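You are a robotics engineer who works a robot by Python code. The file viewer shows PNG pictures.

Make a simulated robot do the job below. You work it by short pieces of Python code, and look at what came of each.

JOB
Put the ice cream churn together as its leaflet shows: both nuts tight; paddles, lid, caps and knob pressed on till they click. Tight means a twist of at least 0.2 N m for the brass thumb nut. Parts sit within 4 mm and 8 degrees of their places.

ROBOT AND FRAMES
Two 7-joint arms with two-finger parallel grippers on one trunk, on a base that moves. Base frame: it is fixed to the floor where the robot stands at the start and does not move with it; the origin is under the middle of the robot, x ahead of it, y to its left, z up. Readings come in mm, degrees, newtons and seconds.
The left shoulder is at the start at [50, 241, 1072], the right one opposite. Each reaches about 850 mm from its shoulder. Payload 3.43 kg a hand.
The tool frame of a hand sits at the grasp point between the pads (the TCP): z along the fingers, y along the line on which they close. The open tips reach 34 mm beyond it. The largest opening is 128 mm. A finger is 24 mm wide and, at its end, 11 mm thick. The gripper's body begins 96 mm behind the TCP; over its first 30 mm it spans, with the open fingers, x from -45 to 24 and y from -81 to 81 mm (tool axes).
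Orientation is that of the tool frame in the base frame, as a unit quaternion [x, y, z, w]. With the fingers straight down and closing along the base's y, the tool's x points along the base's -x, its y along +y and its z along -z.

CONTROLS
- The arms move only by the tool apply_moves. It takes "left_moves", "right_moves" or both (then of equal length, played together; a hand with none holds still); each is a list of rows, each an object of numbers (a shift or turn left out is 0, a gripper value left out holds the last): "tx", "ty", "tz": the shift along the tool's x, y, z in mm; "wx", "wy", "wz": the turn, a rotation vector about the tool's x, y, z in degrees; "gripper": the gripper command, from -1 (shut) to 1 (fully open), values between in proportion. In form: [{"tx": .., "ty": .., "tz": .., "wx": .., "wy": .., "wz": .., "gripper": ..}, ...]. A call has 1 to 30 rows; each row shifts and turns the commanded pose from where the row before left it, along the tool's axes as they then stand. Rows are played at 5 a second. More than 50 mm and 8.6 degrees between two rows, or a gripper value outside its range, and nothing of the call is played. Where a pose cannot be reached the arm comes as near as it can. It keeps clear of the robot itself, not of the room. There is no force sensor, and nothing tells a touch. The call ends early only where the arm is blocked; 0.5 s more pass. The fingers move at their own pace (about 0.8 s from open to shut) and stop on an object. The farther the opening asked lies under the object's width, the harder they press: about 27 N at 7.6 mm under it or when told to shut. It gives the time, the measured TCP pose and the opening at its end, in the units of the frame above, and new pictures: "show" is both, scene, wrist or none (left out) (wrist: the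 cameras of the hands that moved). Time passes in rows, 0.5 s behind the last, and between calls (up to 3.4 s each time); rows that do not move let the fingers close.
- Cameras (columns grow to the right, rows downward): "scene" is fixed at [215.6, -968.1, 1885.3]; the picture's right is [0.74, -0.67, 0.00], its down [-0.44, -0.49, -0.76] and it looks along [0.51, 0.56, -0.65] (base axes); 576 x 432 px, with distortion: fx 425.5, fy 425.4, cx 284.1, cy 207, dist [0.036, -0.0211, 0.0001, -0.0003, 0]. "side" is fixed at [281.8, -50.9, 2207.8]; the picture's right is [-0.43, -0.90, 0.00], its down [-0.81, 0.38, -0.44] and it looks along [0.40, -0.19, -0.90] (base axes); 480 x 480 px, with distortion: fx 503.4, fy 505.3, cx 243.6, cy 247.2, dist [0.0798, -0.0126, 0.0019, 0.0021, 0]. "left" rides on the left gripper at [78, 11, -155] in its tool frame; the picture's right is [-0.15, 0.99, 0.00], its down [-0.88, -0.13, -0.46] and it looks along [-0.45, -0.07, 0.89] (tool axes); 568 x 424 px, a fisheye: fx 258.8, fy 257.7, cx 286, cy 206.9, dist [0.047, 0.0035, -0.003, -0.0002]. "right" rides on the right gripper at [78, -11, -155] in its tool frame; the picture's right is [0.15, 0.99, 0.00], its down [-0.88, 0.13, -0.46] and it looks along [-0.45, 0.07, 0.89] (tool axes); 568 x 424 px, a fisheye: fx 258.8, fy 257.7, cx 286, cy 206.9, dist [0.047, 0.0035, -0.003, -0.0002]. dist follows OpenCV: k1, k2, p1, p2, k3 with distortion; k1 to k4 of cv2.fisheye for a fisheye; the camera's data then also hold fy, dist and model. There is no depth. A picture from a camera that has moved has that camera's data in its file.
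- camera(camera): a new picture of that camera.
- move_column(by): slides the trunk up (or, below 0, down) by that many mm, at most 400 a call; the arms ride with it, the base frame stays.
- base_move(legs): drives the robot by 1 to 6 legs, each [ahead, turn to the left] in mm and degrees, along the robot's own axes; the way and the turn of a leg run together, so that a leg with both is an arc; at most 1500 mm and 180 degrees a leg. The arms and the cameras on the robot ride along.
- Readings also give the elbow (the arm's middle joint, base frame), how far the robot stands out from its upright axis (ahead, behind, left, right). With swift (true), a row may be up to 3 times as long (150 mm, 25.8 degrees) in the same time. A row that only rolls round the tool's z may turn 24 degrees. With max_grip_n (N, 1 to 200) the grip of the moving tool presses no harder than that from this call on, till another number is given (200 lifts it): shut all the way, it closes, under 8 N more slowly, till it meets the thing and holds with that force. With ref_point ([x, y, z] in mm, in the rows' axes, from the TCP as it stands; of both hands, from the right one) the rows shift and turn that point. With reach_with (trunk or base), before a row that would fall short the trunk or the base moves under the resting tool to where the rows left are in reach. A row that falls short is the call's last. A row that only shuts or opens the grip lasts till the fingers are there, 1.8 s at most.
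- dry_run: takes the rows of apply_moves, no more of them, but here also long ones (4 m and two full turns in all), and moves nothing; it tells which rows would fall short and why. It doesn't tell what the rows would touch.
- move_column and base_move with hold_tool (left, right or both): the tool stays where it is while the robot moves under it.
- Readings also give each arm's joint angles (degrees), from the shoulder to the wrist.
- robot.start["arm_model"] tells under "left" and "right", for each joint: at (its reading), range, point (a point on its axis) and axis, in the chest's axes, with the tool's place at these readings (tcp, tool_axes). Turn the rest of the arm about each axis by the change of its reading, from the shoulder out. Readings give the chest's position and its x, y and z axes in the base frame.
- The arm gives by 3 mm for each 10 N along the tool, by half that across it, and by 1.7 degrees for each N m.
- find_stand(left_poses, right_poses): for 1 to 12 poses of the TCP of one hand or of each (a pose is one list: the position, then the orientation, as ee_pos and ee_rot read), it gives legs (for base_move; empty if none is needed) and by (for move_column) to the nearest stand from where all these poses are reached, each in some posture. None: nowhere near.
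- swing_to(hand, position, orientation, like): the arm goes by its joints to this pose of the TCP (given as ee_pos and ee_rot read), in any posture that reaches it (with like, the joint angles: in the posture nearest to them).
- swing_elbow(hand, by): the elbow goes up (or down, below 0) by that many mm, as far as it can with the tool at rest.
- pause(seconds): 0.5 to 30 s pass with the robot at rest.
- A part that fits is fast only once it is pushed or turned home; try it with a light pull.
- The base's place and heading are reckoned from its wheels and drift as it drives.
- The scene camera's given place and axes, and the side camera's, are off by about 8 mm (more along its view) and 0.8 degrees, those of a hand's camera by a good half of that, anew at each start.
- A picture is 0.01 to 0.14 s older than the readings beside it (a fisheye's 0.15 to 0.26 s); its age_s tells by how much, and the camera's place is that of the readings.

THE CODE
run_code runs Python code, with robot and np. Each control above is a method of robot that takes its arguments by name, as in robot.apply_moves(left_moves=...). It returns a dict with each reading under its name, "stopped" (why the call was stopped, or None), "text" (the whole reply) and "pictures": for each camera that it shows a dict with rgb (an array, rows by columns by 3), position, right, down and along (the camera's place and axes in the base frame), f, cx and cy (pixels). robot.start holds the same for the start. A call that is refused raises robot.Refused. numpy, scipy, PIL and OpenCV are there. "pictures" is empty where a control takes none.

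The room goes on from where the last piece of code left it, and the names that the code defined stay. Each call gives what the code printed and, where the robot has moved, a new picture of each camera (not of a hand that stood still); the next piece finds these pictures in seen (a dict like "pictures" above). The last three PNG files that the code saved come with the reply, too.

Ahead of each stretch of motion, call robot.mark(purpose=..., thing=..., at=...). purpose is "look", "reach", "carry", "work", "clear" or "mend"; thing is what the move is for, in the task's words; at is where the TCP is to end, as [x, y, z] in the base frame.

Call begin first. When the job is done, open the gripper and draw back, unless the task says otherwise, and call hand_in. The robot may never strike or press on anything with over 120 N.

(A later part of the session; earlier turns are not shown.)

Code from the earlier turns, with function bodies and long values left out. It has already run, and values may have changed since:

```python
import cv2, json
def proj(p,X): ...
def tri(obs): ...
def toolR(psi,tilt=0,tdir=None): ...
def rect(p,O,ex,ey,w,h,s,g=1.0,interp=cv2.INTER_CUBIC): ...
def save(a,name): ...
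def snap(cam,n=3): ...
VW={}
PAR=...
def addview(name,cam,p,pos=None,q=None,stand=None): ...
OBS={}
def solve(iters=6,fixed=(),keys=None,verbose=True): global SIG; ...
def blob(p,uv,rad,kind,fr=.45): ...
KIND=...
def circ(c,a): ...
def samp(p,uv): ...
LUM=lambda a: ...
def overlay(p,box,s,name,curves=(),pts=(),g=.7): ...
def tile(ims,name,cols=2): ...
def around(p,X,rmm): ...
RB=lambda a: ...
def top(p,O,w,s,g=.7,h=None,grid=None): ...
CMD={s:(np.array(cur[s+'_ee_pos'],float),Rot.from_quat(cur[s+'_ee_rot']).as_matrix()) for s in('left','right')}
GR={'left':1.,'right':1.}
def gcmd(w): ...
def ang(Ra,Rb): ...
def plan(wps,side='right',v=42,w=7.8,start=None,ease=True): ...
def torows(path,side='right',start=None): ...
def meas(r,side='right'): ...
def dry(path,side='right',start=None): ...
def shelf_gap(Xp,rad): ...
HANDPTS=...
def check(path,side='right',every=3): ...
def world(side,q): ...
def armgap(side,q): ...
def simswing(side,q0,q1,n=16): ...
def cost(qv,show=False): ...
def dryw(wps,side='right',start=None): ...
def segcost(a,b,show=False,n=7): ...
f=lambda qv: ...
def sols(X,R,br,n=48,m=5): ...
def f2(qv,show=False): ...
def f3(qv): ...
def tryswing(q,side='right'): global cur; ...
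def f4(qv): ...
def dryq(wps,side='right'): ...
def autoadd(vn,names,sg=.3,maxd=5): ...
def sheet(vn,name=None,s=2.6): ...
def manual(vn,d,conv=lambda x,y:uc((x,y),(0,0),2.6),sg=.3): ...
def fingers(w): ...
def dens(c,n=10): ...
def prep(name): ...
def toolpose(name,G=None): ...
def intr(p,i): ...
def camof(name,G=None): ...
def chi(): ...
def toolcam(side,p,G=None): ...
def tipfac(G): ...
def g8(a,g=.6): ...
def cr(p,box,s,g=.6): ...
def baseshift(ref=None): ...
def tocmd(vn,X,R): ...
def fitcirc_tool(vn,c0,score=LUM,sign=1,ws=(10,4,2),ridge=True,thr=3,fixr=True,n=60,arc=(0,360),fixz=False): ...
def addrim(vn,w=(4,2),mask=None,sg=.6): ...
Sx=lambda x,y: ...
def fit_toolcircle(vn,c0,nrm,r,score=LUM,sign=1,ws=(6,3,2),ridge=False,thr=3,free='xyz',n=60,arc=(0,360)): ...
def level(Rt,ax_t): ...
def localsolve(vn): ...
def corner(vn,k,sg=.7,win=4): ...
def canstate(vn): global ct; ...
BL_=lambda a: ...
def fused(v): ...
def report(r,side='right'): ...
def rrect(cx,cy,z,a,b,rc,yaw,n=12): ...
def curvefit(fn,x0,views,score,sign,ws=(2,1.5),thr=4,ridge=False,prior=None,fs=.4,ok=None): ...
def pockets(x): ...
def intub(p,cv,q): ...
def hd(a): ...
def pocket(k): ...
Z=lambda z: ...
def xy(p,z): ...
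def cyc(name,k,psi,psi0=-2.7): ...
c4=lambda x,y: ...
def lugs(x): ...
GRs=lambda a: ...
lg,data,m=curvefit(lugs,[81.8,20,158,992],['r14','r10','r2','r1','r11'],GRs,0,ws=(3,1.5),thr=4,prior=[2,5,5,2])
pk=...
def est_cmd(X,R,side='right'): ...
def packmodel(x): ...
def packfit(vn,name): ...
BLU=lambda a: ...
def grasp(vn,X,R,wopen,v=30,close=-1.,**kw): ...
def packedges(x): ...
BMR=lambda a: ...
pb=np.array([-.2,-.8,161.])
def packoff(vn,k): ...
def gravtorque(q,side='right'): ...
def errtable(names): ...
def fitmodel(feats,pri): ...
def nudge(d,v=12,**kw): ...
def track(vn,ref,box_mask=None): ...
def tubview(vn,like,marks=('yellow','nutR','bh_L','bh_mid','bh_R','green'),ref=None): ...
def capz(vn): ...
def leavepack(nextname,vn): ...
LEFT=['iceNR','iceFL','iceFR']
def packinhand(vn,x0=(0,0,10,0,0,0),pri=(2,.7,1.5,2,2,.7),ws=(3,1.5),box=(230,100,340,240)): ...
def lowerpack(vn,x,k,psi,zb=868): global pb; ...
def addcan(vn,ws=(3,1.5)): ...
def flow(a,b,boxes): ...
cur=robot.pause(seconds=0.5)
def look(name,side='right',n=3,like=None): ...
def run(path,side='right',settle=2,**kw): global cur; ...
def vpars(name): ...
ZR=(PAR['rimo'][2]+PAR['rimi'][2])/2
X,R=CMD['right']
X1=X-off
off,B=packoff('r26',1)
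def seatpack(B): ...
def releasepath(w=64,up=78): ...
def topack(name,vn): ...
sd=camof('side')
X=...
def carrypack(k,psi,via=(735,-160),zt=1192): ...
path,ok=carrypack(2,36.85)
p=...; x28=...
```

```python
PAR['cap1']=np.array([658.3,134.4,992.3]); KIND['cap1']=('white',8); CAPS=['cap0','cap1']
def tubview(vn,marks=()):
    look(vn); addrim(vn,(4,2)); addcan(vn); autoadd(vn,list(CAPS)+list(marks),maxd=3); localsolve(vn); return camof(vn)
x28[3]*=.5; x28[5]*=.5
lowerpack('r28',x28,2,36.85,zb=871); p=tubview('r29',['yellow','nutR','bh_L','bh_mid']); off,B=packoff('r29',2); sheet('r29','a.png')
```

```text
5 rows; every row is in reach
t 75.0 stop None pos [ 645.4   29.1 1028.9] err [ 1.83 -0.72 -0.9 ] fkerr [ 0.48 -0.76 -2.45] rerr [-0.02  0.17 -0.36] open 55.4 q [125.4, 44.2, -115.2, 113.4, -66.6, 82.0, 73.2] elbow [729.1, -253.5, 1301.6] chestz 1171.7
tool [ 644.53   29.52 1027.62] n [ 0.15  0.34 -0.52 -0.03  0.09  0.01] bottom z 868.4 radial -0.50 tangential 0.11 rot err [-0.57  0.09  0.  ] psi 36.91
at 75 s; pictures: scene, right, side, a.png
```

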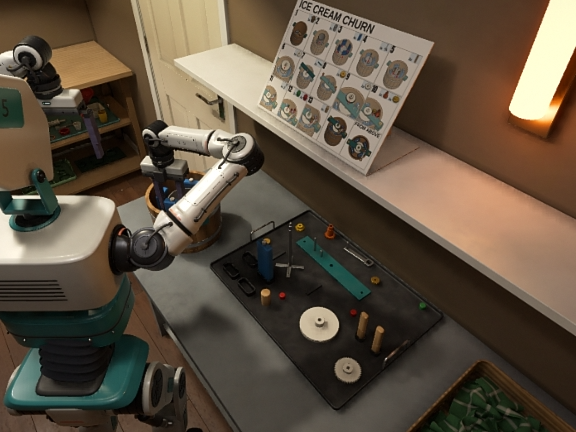

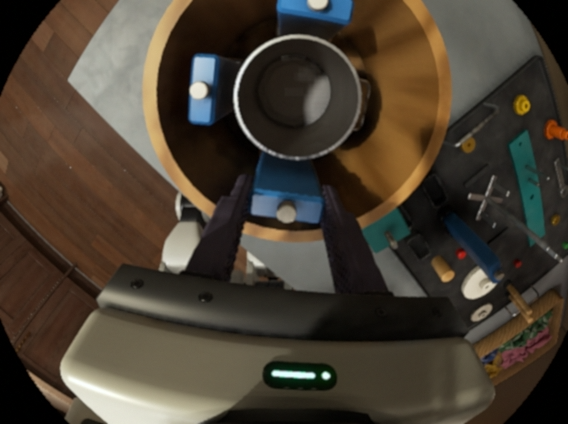

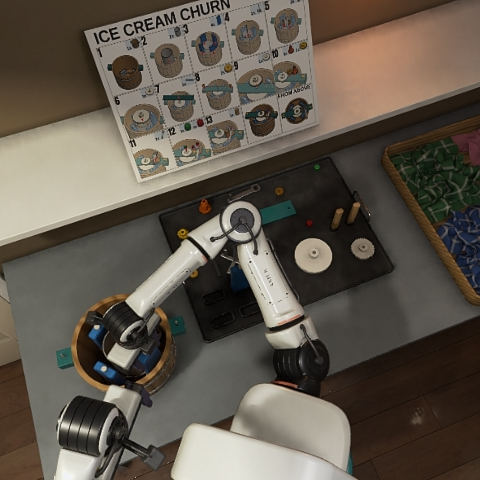

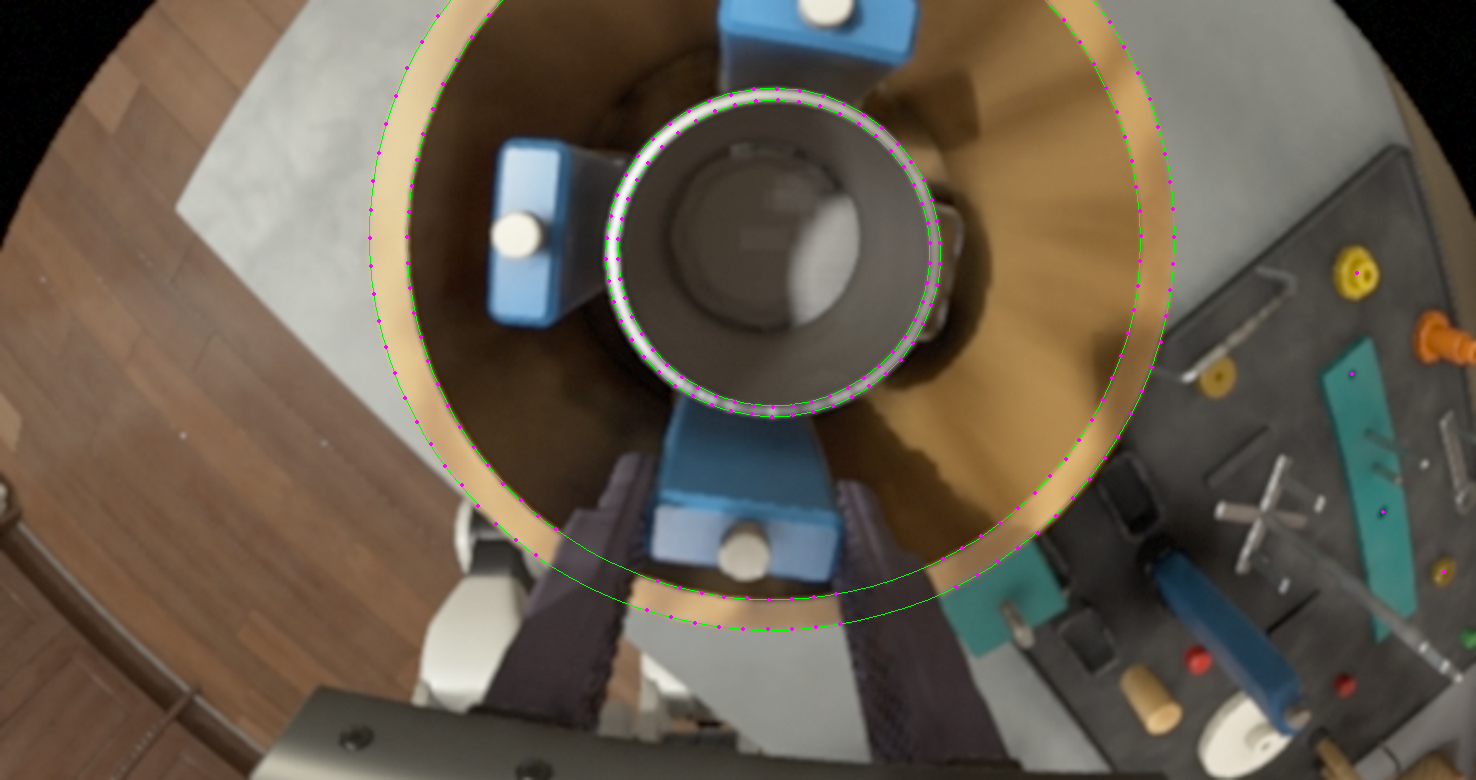

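```python
def fkz(): return world('right',np.array(cur['right_joint angles']))[0][2]-CMD['right'][0][2]
def insertpack(vn,k):
    off,B=packoff(vn,k); X,R=CMD['right']; X1=X-off; z0=fkz(); d=B[2]-(ZR-136-9)
    run([(X1-Z(d*.33),R,-1.),(X1-Z(d*.66),R,-1.),(X1-Z(d),R,-1.)],settle=1); a=snap('right',1); fl=flow(VW[vn]['p'],a,[(258,190,316,224)])[0]
    print('z lag',fkz()-z0,'slip',fl)
    if fkz()-z0<3.5 and np.abs(fl).max()<1.2: seatpack(B-Z(d-.7)); return True
pb[1]=-1.8
if insertpack('r29',2): topack('iceFR','r30')
```

```text
tool [ 644.53   29.52 1027.62] n [ 0.15  0.34 -0.52 -0.03  0.09  0.01] bottom z 868.4 radial -0.50 tangential -0.59 rot err [-0.57  0.09  0.  ] psi 36.91
t 75.8 stop None pos [ 643.9   27.4 1011.4] err [ 0.38 -1.65 -1.95] fkerr [-0.01 -0.93 -2.26] rerr [ 0.08  0.21 -0.36] open 55.4 q [124.8, 44.1, -117.3, 114.6, -68.1, 79.4, 73.8] elbow [732.0, -254.1, 1298.3] chestz 1170.7
z lag 0.19060640722796052 slip [ 0.01 -0.41]
t 76.9 stop None pos [642.3  28.1 992.2] err [-1.22 -0.95 -0.45] fkerr [-1.48 -0.09 -0.89] rerr [ 0.01  0.06 -0.36] open 55.4 q [122.7, 43.8, -118.3, 115.4, -70.4, 77.2, 74.9] elbow [732.4, -248.6, 1292.3] chestz 1170.8
t 78.7 stop None pos [ 641.8   30.4 1070.9] err [-1.72  1.35  0.25] fkerr [-1.89  1.69  1.01] rerr [0.19 0.24 0.  ] open 65.8 q [130.1, 43.1, -113.3, 110.4, -61.4, 86.4, 71.3] elbow [721.9, -256.0, 1319.0] chestz 1170.7
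10 rows; every row is in reach
t 81.6 stop None pos [ 766.5 -273.5 1036.8] err [ 0.28  0.85 -3.2 ] fkerr [1.36 0.45 0.63] rerr [ 0.23 -0.01 -0.05] open 69.7 q [111.3, 105.5, -85.3, 120.6, -81.5, 114.3, 67.7] elbow [629.6, -515.6, 1144.7] chestz 1168.9
['iceFR', 'nutL', 'red1', 'bh_R', 'bh_mid']
[-0.17 -0.25 -1.16  0.08  0.   -0.  ] [ 766.93 -273.72 1038.15]
at 82 s; pictures: scene, right, side, a.png
```

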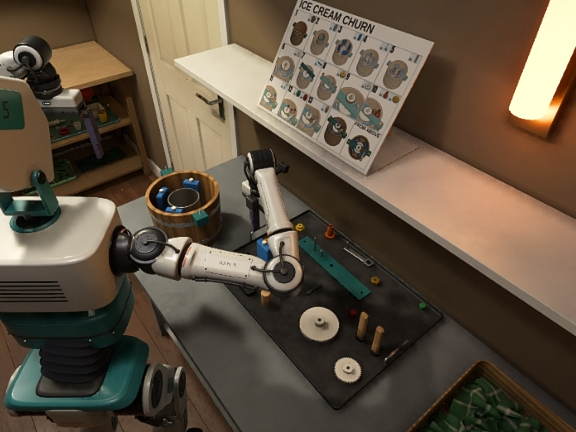

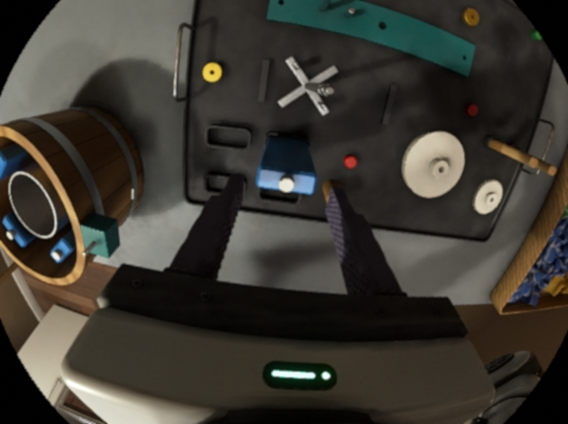

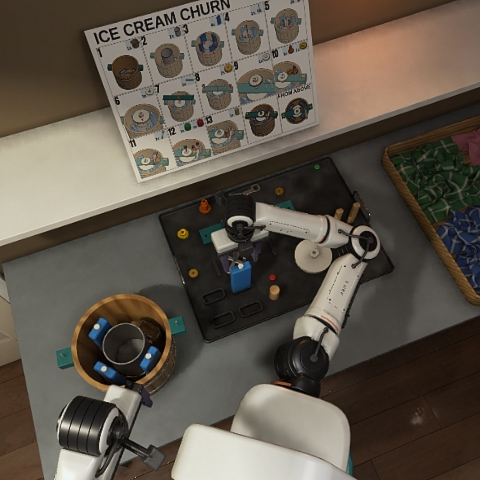

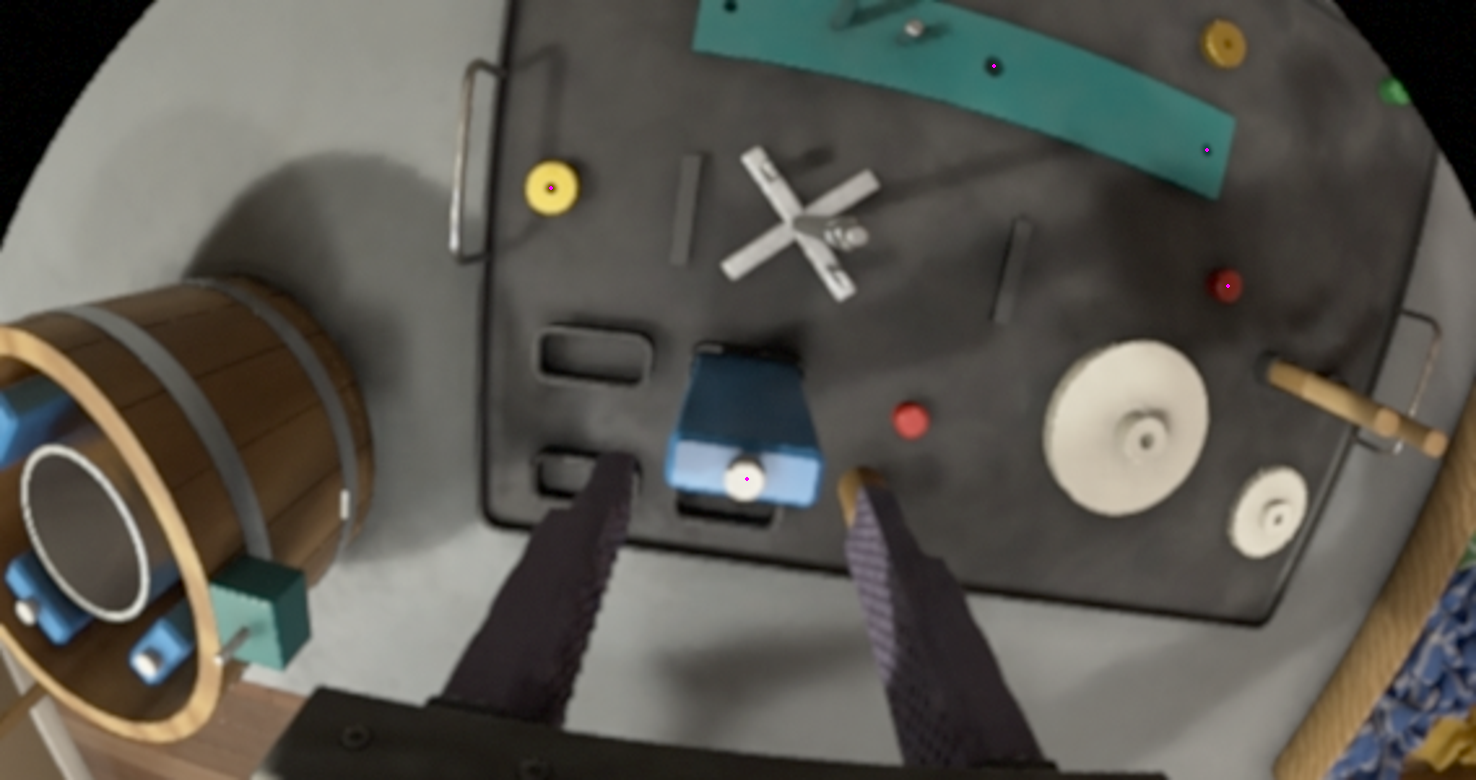

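```python
grasp('r30',xy(PAR['iceFR'],984),toolR(-2.5),70); LEFT.remove('iceFR')
robot.mark(purpose='carry',thing='ice pack',at=[float(x) for x in xy(pocket(3),993)])
path,ok=carrypack(3,-53.15,via=(738,-165))
if ok and abs(cur['right_gripper_width']-55.6)<2:
    run(path); p=tubview('r31',['nutL','bh_L']); x31,i2=packinhand('r31'); i2.save('b.png'); print(PAR['n_r31'])
    if abs(x31[4])<2:
        lowerpack('r31',x31,3,-53.15,zb=872); p=tubview('r32',['nutL','red2']); off,B=packoff('r32',3); sheet('r32','a.png')
```

```text
t 83.7 stop None pos [ 765.1 -275.3  984.2] err [-0.42 -0.32 -1.65] fkerr [-0.05  0.04 -1.14] rerr [ 0.05  0.22 -0.02] open 55.5 q [100.5, 109.2, -87.7, 123.6, -85.8, 102.5, 65.7] elbow [616.4, -524.3, 1156.8] chestz 1171.5
13 every row is in reach
gaps 22.13170125413899 47.58179959886371
[[766.0, -275.0, 1010.0], [760.0, -251.0, 1032.0], [751.0, -213.0, 1037.0], [741.0, -175.0, 1045.0], [733.0, -157.0, 1072.0], [727.0, -150.0, 1111.0], [723.0, -144.0, 1150.0], [722.0, -130.0, 1174.0], [722.0, -108.0, 1187.0], [722.0, -80.0, 1192.0], [731.0, -41.0, 1191.0], [743.0, -3.0, 1187.0], [749.0, 13.0, 1184.0]]
t 87.2 stop None pos [ 746.9   16.1 1183.4] err [-2.03  2.65 -0.6 ] fkerr [-1.9   1.66 -1.02] rerr [-0.2   0.1  -0.08] open 55.5 q [136.8, 43.2, -114.0, 84.0, -58.3, 103.5, 139.0] elbow [708.0, -271.5, 1338.1] chestz 1172.7
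pack in hand [-1.54 -0.51 12.83 -0.1   0.9  -0.01] bottom [  0.81  -0.27 162.81] m 0.17
[ 0.18 -0.56 -0.16 -0.03  0.04 -0.01]
5 rows; every row is in reach
t 88.7 stop None pos [ 752.1    9.5 1032.5] err [ 0.62 -0.72 -2.62] fkerr [ 0.49  0.09 -3.32] rerr [ 0.04 -0.02 -0.15] open 55.5 q [126.0, 52.0, -120.3, 100.5, -68.8, 84.8, 143.4] elbow [732.2, -293.5, 1285.6] chestz 1172.2
tool [ 752.35   10.07 1032.36] n [ 0.55 -0.17  0.04 -0.03 -0.03 -0.01] bottom z 869.6 radial 2.96 tangential 1.93 rot err [ 0.93  0.28 -0.  ] psi -53.21
at 89 s; pictures: scene, right, side, b.png, a.png
```

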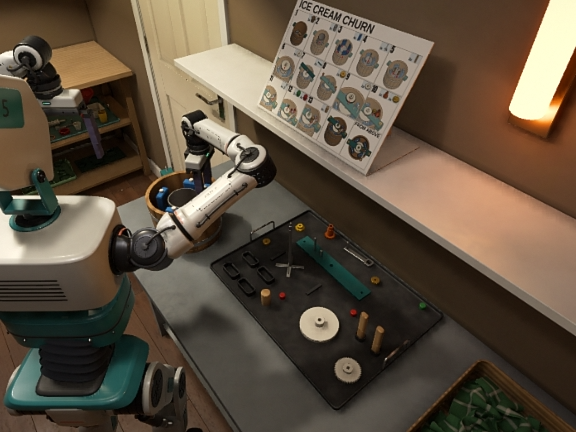

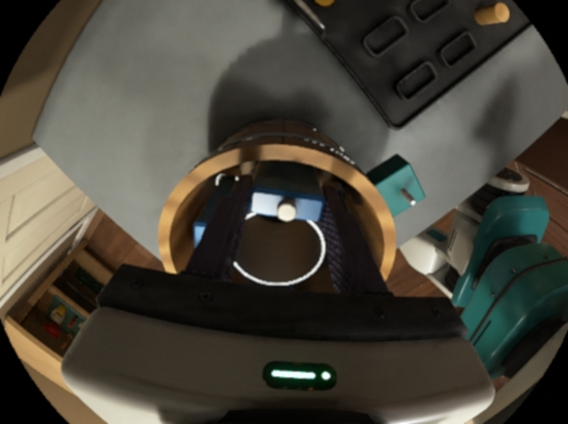

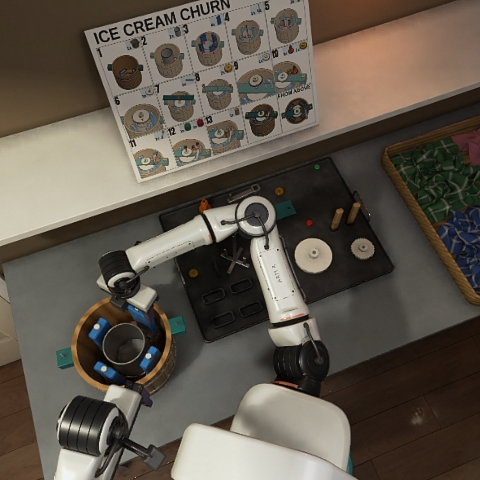

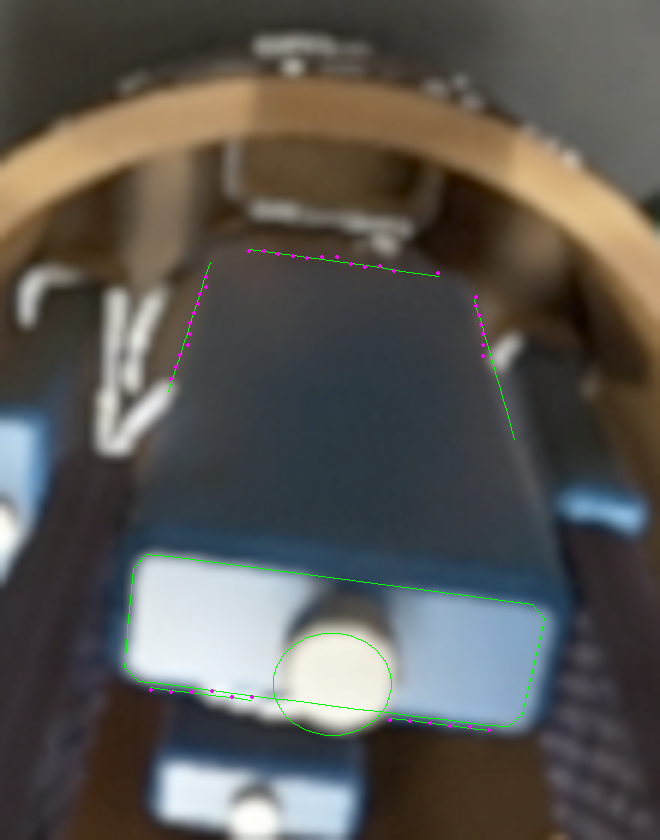

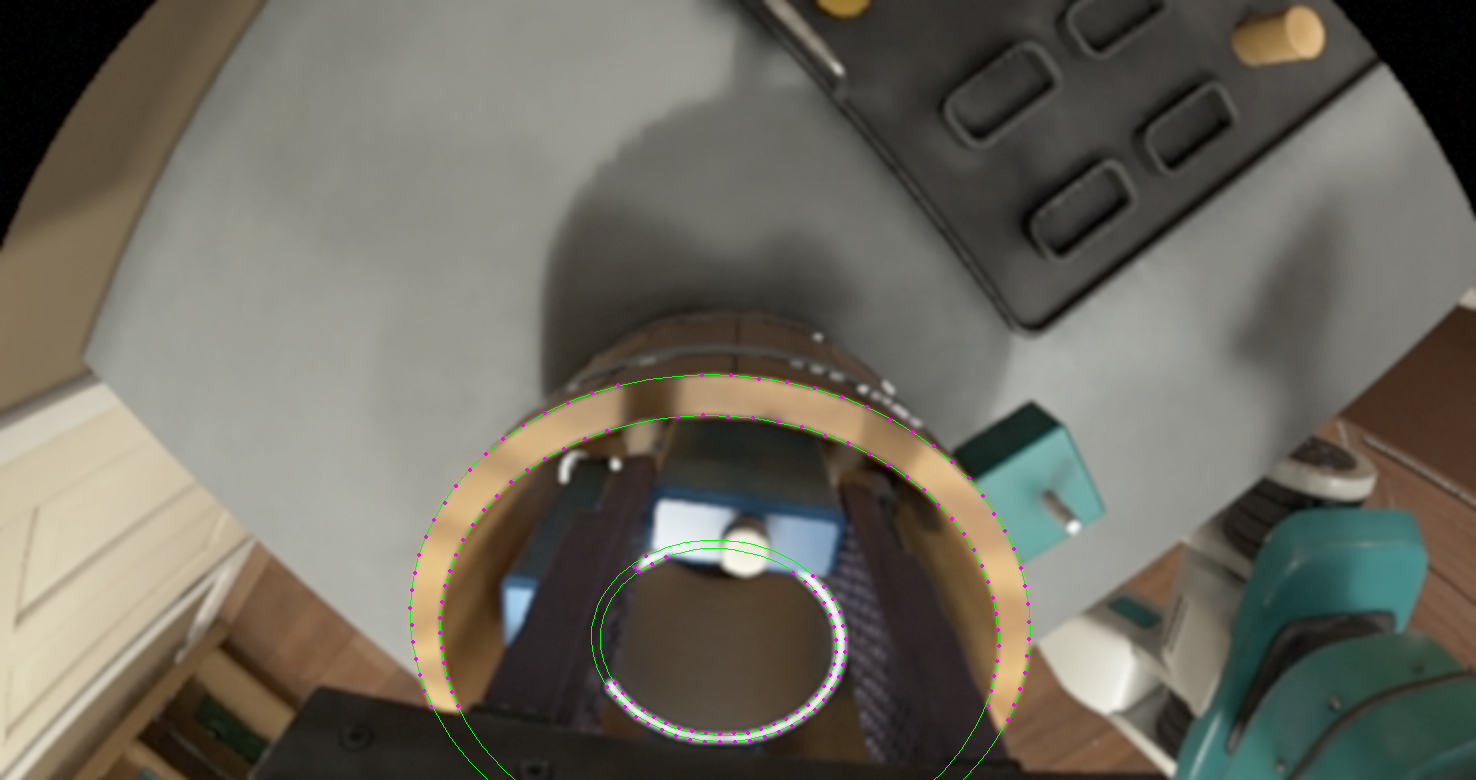

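```python
pb=np.array([1.1,-.3,160.5])
off,B=packoff('r32',3); nudge(-off+Z(-3)); run([(CMD['right'][0],CMD['right'][1],-1.)],settle=0) if False else None
p=tubview('r33'); 
if insertpack('r33',3):
    X,R=CMD['right']; robot.mark(purpose='clear',thing='ice pack',at=[float(x) for x in X+Z(78)])
    p0,w0=releasepath(); run(p0+plan([w0],v=45)); p=tubview('r34')
    sd=camof('side'); sd['rgb']=snap('side',4)['rgb']
    overlay(p,(120,60,450,300),4,'a.png',[rrect(*pocket(k)[:2],984,11,27.5,3,36.85+90*k) for k in range(4)],[proj(p,xy(pocket(k),992.3)) for k in range(4)])
    overlay(sd,(60,280,190,410),8,'b.png',[rrect(*pocket(k)[:2],984,11,27.5,3,36.85+90*k) for k in range(4)],[proj(sd,xy(pocket(k),992.3)) for k in range(4)])
```

```text
tool [ 752.35   10.07 1032.36] n [ 0.55 -0.17  0.04 -0.03 -0.03 -0.01] bottom z 871.9 radial 3.29 tangential 1.95 rot err [ 0.93  0.28 -0.  ] psi -53.21
t 89.4 stop None pos [ 747.3   12.2 1029.2] err [-0.65  0.52 -2.92] fkerr [ 0.31  1.12 -1.79] rerr [-0.01 -0.12 -0.15] open 55.5 q [125.8, 51.6, -120.2, 100.9, -68.8, 84.4, 144.1] elbow [736.7, -289.7, 1285.1] chestz 1172.2
tool [ 748.63   12.17 1030.16] n [ 0.39 -0.87 -0.43 -0.03 -0.02  0.01] bottom z 869.7 radial -0.71 tangential 0.31 rot err [ 0.97  0.28 -0.  ] psi -53.18
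t 90.4 stop None pos [ 747.7   11.6 1013.3] err [-0.43  0.67 -1.12] fkerr [-0.87  0.93 -2.96] rerr [-0.06  0.03 -0.15] open 55.5 q [124.8, 51.8, -122.0, 102.2, -70.0, 81.7, 144.6] elbow [736.7, -288.8, 1279.2] chestz 1173.1
z lag -1.1744223664207993 slip [0.01 0.31]
t 91.3 stop None pos [746.9  11.8 993.7] err [-1.23  0.87 -0.02] fkerr [ 0.27  0.42 -2.08] rerr [-0.01 -0.12 -0.15] open 55.5 q [122.7, 52.1, -122.7, 102.9, -71.9, 79.5, 145.1] elbow [740.5, -290.9, 1274.4] chestz 1173.2
t 93.5 stop None pos [ 745.    10.4 1070.6] err [-3.13 -0.53 -1.12] fkerr [-0.92  0.32 -1.3 ] rerr [-0.06 -0.22 -0.15] open 65.2 q [130.4, 50.5, -119.7, 98.7, -65.2, 88.6, 143.0] elbow [728.3, -291.4, 1300.0] chestz 1169.5
at 94 s; pictures: scene, right, side, a.png, b.png
```

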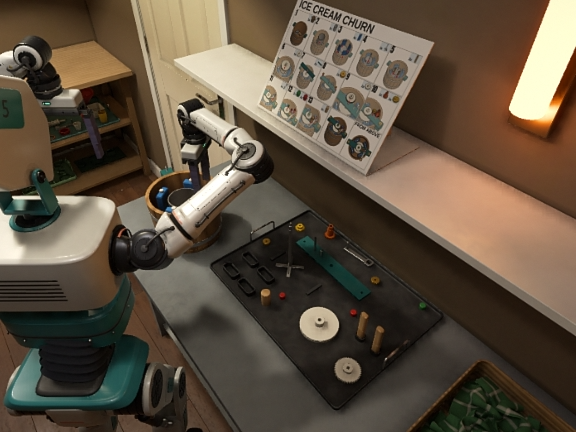

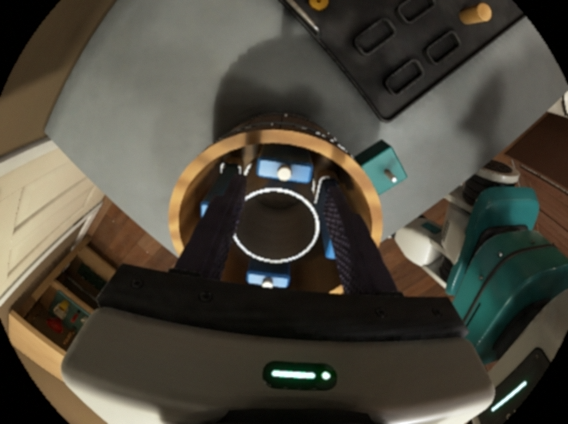

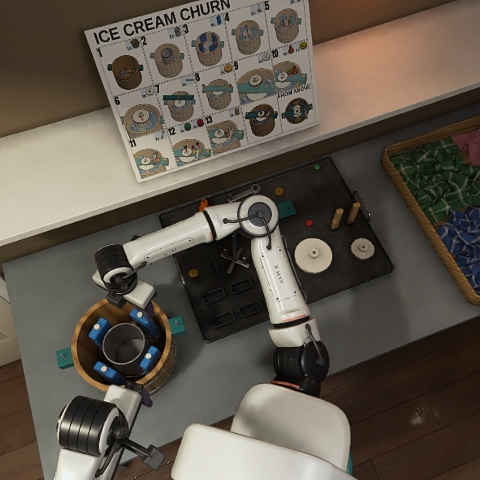

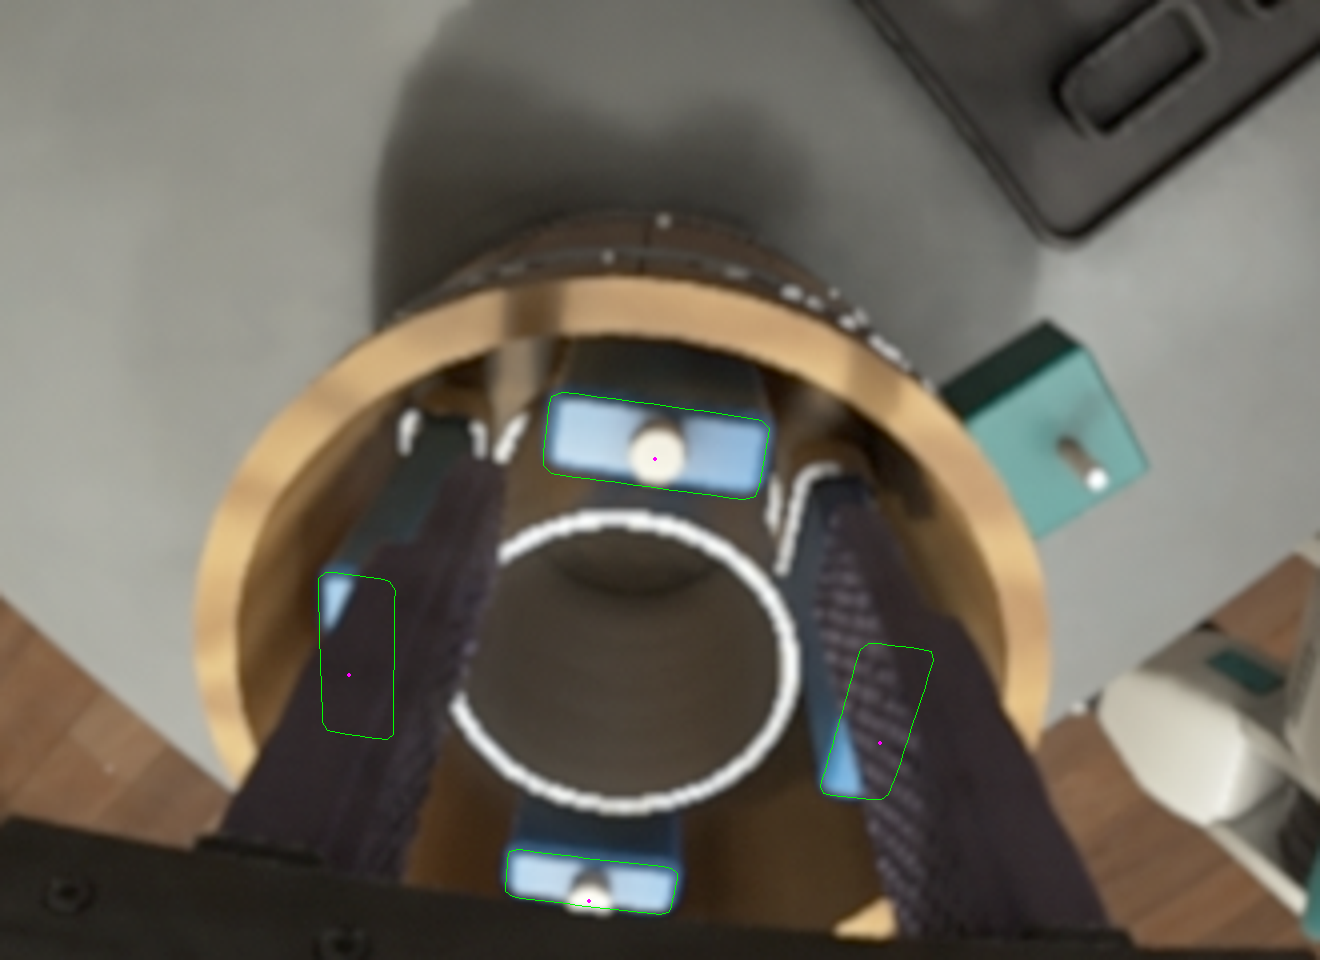

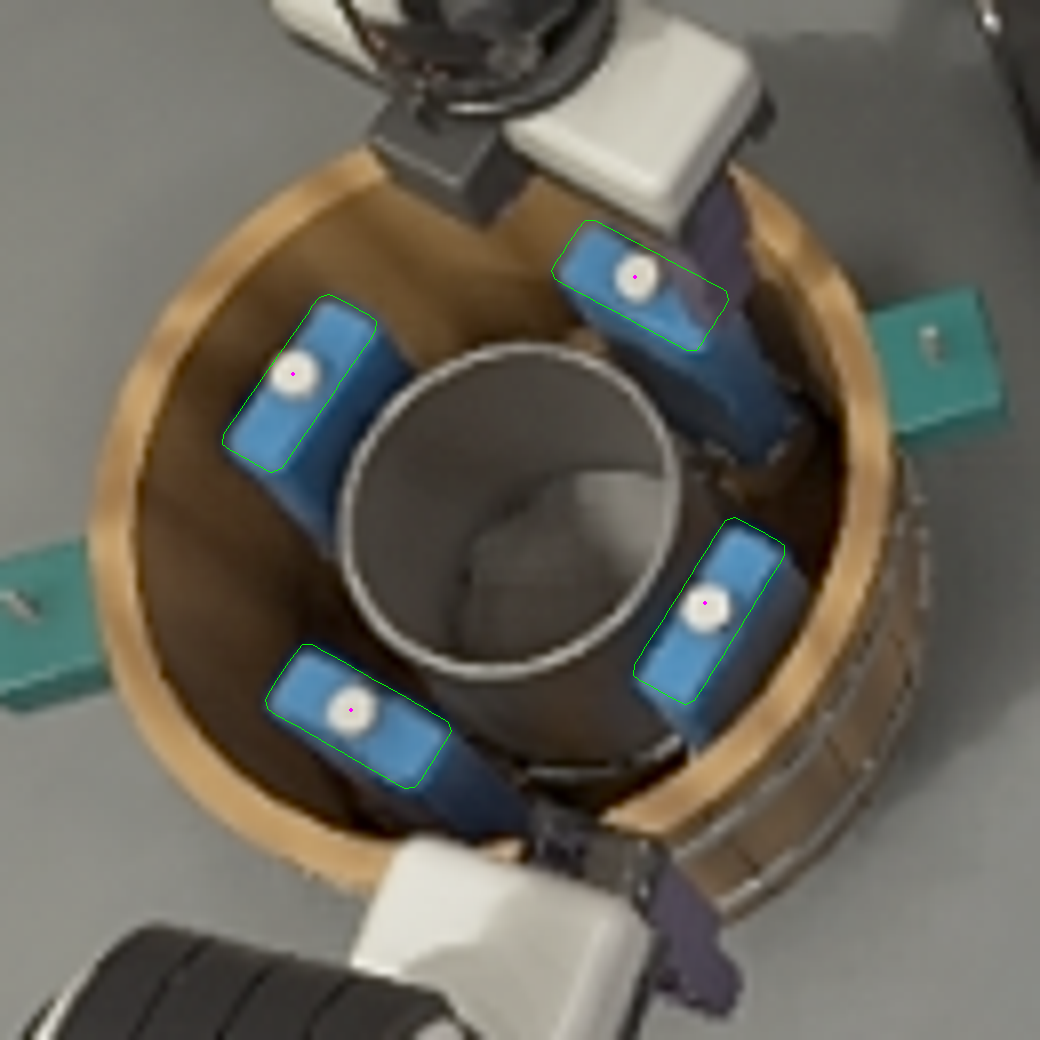

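```python
for k,(i) in(('cap2',2),('cap3',3)): PAR[k]=xy(pocket(i),992.3); KIND[k]=('white',8); CAPS.append(k)
addview('side34','side',snap('side',4)); autoadd_=lambda vn,ks:[OBS.__setitem__((vn,k),(blob(camof(vn),proj(camof(vn),PAR[k]),3,'white'),.3)) for k in ks]
autoadd_('side34',CAPS); autoadd('r34',['cap3']); autoadd('r30',['cap2','cap1']); autoadd('r31',['cap1'])
solve(3); TUB=(PAR['rimo'][:2]+PAR['rimi'][:2])/2; ZR=(PAR['rimo'][2]+PAR['rimi'][2])/2; print(TUB,ZR,PAR['cano'],PAR['bh_R'],PAR['nutL'])
def sideview(p,O,w,h,s,g=.7,grid=10):
    d=np.array(O,float)-p['position']; d[2]=0; d/=np.linalg.norm(d); ex=np.array([d[1],-d[0],0])
    a=rect(p,O,ex,[0,0,-1],w,h,s,g).copy(); H_,W_=a.shape[:2]
    if grid:
        for j in range(-30,31):
            y=int(round((H_-1)/2+j*grid*s))
            if 0<=y<H_: cv2.line(a,(0,y),(8,y),(0,255,0),1); cv2.putText(a,'%d'%round(O[2]-j*grid),(10,y+4),0,.35,(0,255,0))
        for y in range(0,H_,12): a[y,W_//2]=(255,0,0)
    return a
tp=tri([(camof('r30'),Sx(857,236)),(camof('r27'),Sx(1146,305)),(camof('r15'),Sx(1205,57)),(camof('r16'),Sx(1336,20))]); bs=tri([(camof('r30'),Sx(797,223)),(camof('r27'),Sx(952,250)),(camof('r15'),Sx(977,120)),(camof('r22'),Sx(820,83))]); print(tp,bs)
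D0=tp[0]
tile([sideview(camof(v),[D0[0],D0[1],925],90,220,4.5) for v in('r15','r16','r27','r29')],'a.png',4)
tile([top(camof(v),[D0[0],D0[1],832],110,6,grid=10) for v in('r30','r27','r22','r15')],'b.png')
```

```text
c_side [-5.57 -1.81  1.83 -0.02  0.37  0.42] +- [2.33 2.24 1.89 0.09 0.11 0.08]
c_scene [ 9.08 -5.89  3.32 -0.25  0.26  0.18] +- [2.85 2.28 2.53 0.1  0.11 0.1 ]
he_right [ 8.94 -1.97 -3.53 -0.09 -0.39  0.02] +- [0.31 0.28 0.67 0.09 0.08 0.08]
st1 [-1.17 -2.46 -0.32] +- [2.02 2.35 0.29]
he_left [ 1.65  0.59 -3.94 -0.16 -0.24 -0.1 ] +- [1.26 1.42 1.6  0.17 0.19 0.14]
st0 [-5.51 -2.75  0.53] +- [1.83 2.44 0.23]
rms px 0.2659440800005062 worst [(('l2', 'studL'), 1.17), (('scene', 'tabc2'), 1.16), (('l2', 'tabc'), 1.12), (('r31', 'cap0'), 1.02), (('r18', 'cano'), 0.98), (('r3', 'tabc2'), 0.87), (('r3', 'rimi'), 0.77), (('r0', 'tabc'), 0.65)]
[703.43  74.07] 997.3790710169371 [702.94  75.13 972.25  52.26] [ 943.53 -522.45  831.6 ] [ 861.93 -163.89  836.38]
(array([ 851.58, -293.56, 1021.74]), array([0.29, 0.29, 0.34, 0.4 ])) (array([ 852.03, -293.78,  821.52]), array([1.02, 0.43, 0.46, 1.02]))
at 94 s; pictures: a.png, b.png
```

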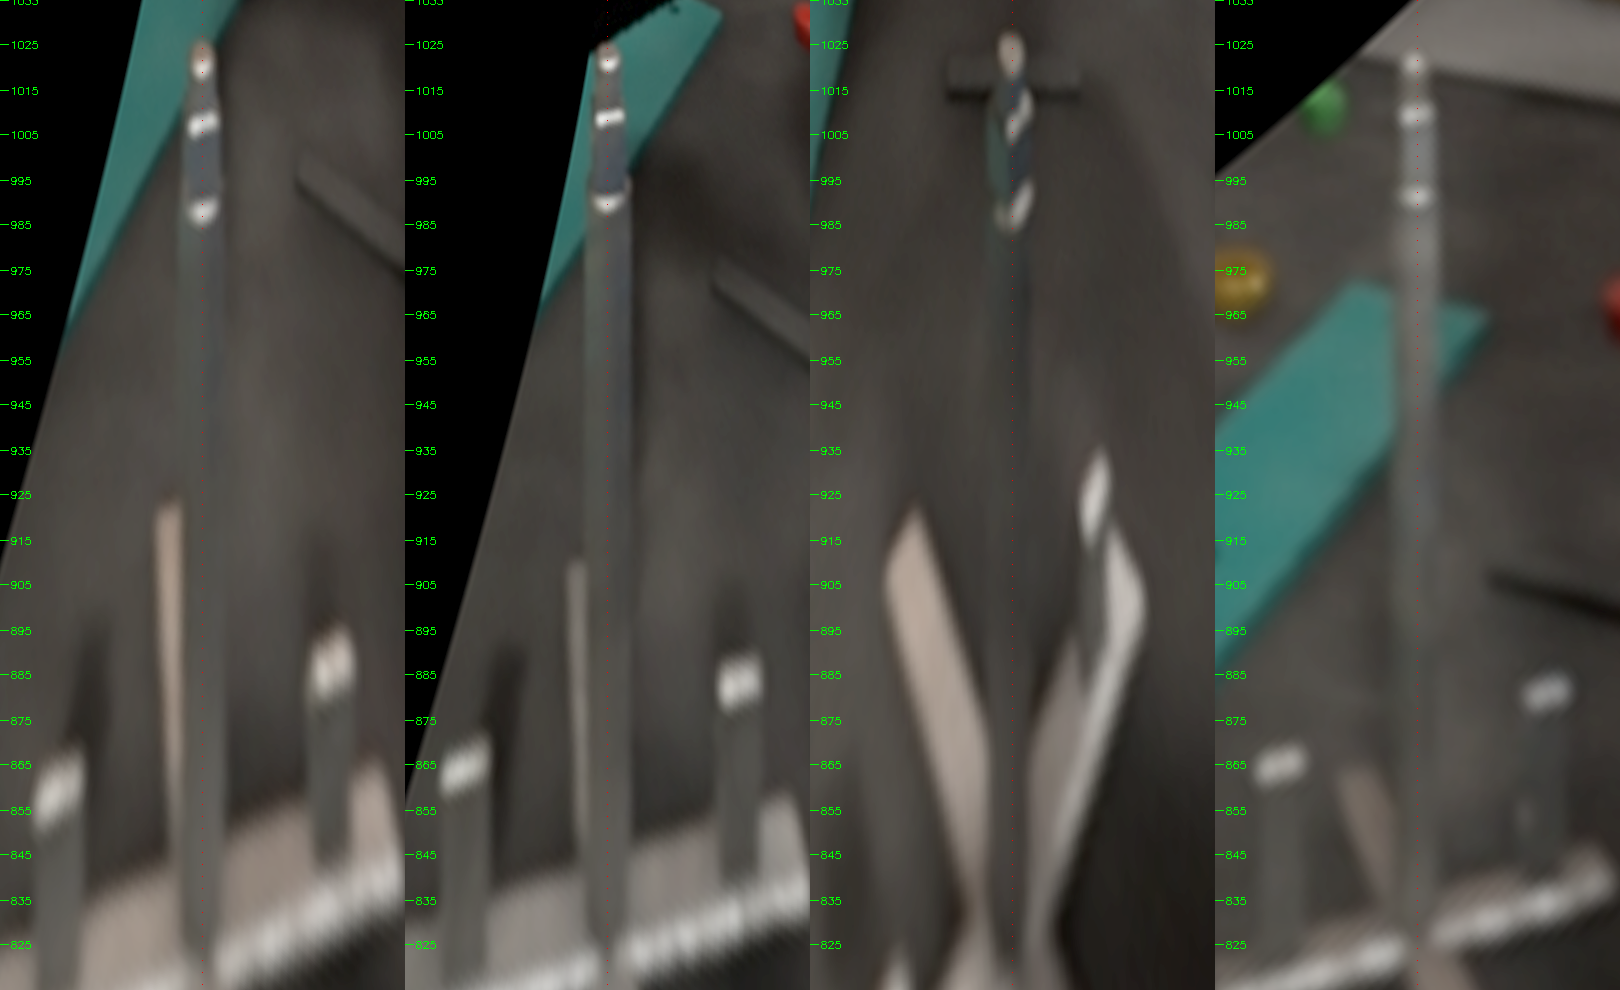

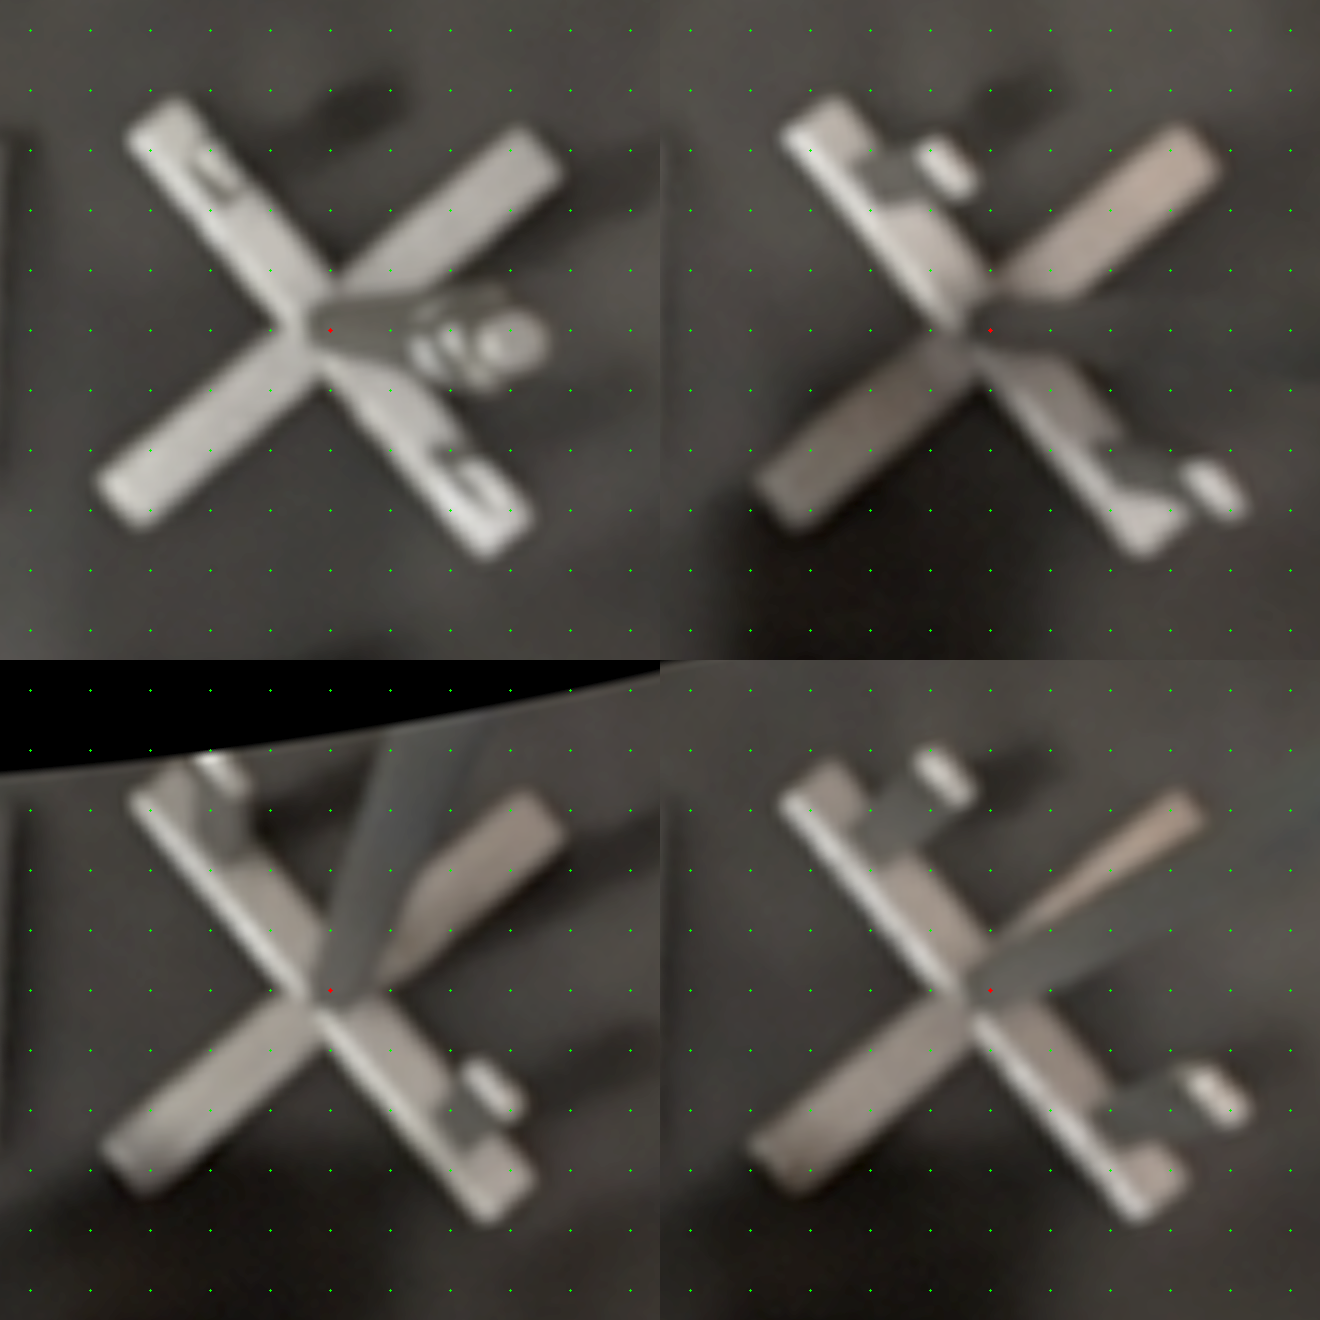

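```python
robot.mark(purpose='reach',thing='dasher',at=[852,-294,968])
path=plan([((742,-130,1060),toolR(-22),50),((752,-262,1000),toolR(0),38),((790,-293,975),toolR(0),36)]); check(path,every=3)
if 'every' in dry(path)['text']:
    run(path); p=look('r35'); print(autoadd('r35',['nutL','red1','red2','bh_R','bh_L','bh_mid','nutR'],maxd=4)); localsolve('r35'); print(PAR['n_r35']); sheet('r35','a.png')
q=toolcam('right',VW['r4']['p']); a=rect(q,[12,0,-20],[0,1,0],[0,0,1],190,130,7,.6).copy()
for yy in range(-90,91,10):
    for zz in range(-80,41,10): cv2.circle(a,(int(665+yy*7),int(455+(zz+20)*7)),2 if zz==0 else 1,(0,255,0),-1)
save(a,'b.png')
```

```text
0 [ 746.   -9. 1071.] wrist gap 73 hand gap 34 n 22 (array([ 129.,   55., -115.,  102.,  113.,  -92.,  -41.]), 23, array([ 733., -312., 1285.]))
3 [ 742. -112. 1062.] wrist gap 72 hand gap 34 n 22 (array([-11., 120.,  19., 116., 120., -83., -73.]), 27, array([ 678., -405., 1327.]))
6 [ 747. -225. 1023.] wrist gap 64 hand gap 72 n 38 (array([  26.,  123.,  -27.,  126.,  116.,  -76., -108.]), 18, array([ 608., -484., 1324.]))
9 [ 790. -293.  975.] wrist gap 47 hand gap 120 n 44 (array([ 140.,    4.,  117.,  119., -133.,  -48.,  135.]), 25, array([ 614., -141., 1401.]))
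10 rows; every row is in reach
t 96.5 stop None pos [ 790.1 -295.   973.5] err [ 0.1 -2.  -1.5] fkerr [ 0.09 -1.2  -3.1 ] rerr [ 0.23  0.34 -0.11] open 36.4 q [114.7, 110.9, -100.4, 118.4, -91.3, 105.4, 56.4] elbow [611.8, -523.9, 1130.7] chestz 1171.7
['nutL', 'red1', 'red2', 'bh_R', 'bh_mid', 'nutR']
[ 0.2  -0.43  0.68  0.03 -0.03  0.  ]
at 97 s; pictures: scene, right, side, a.png, b.png
```

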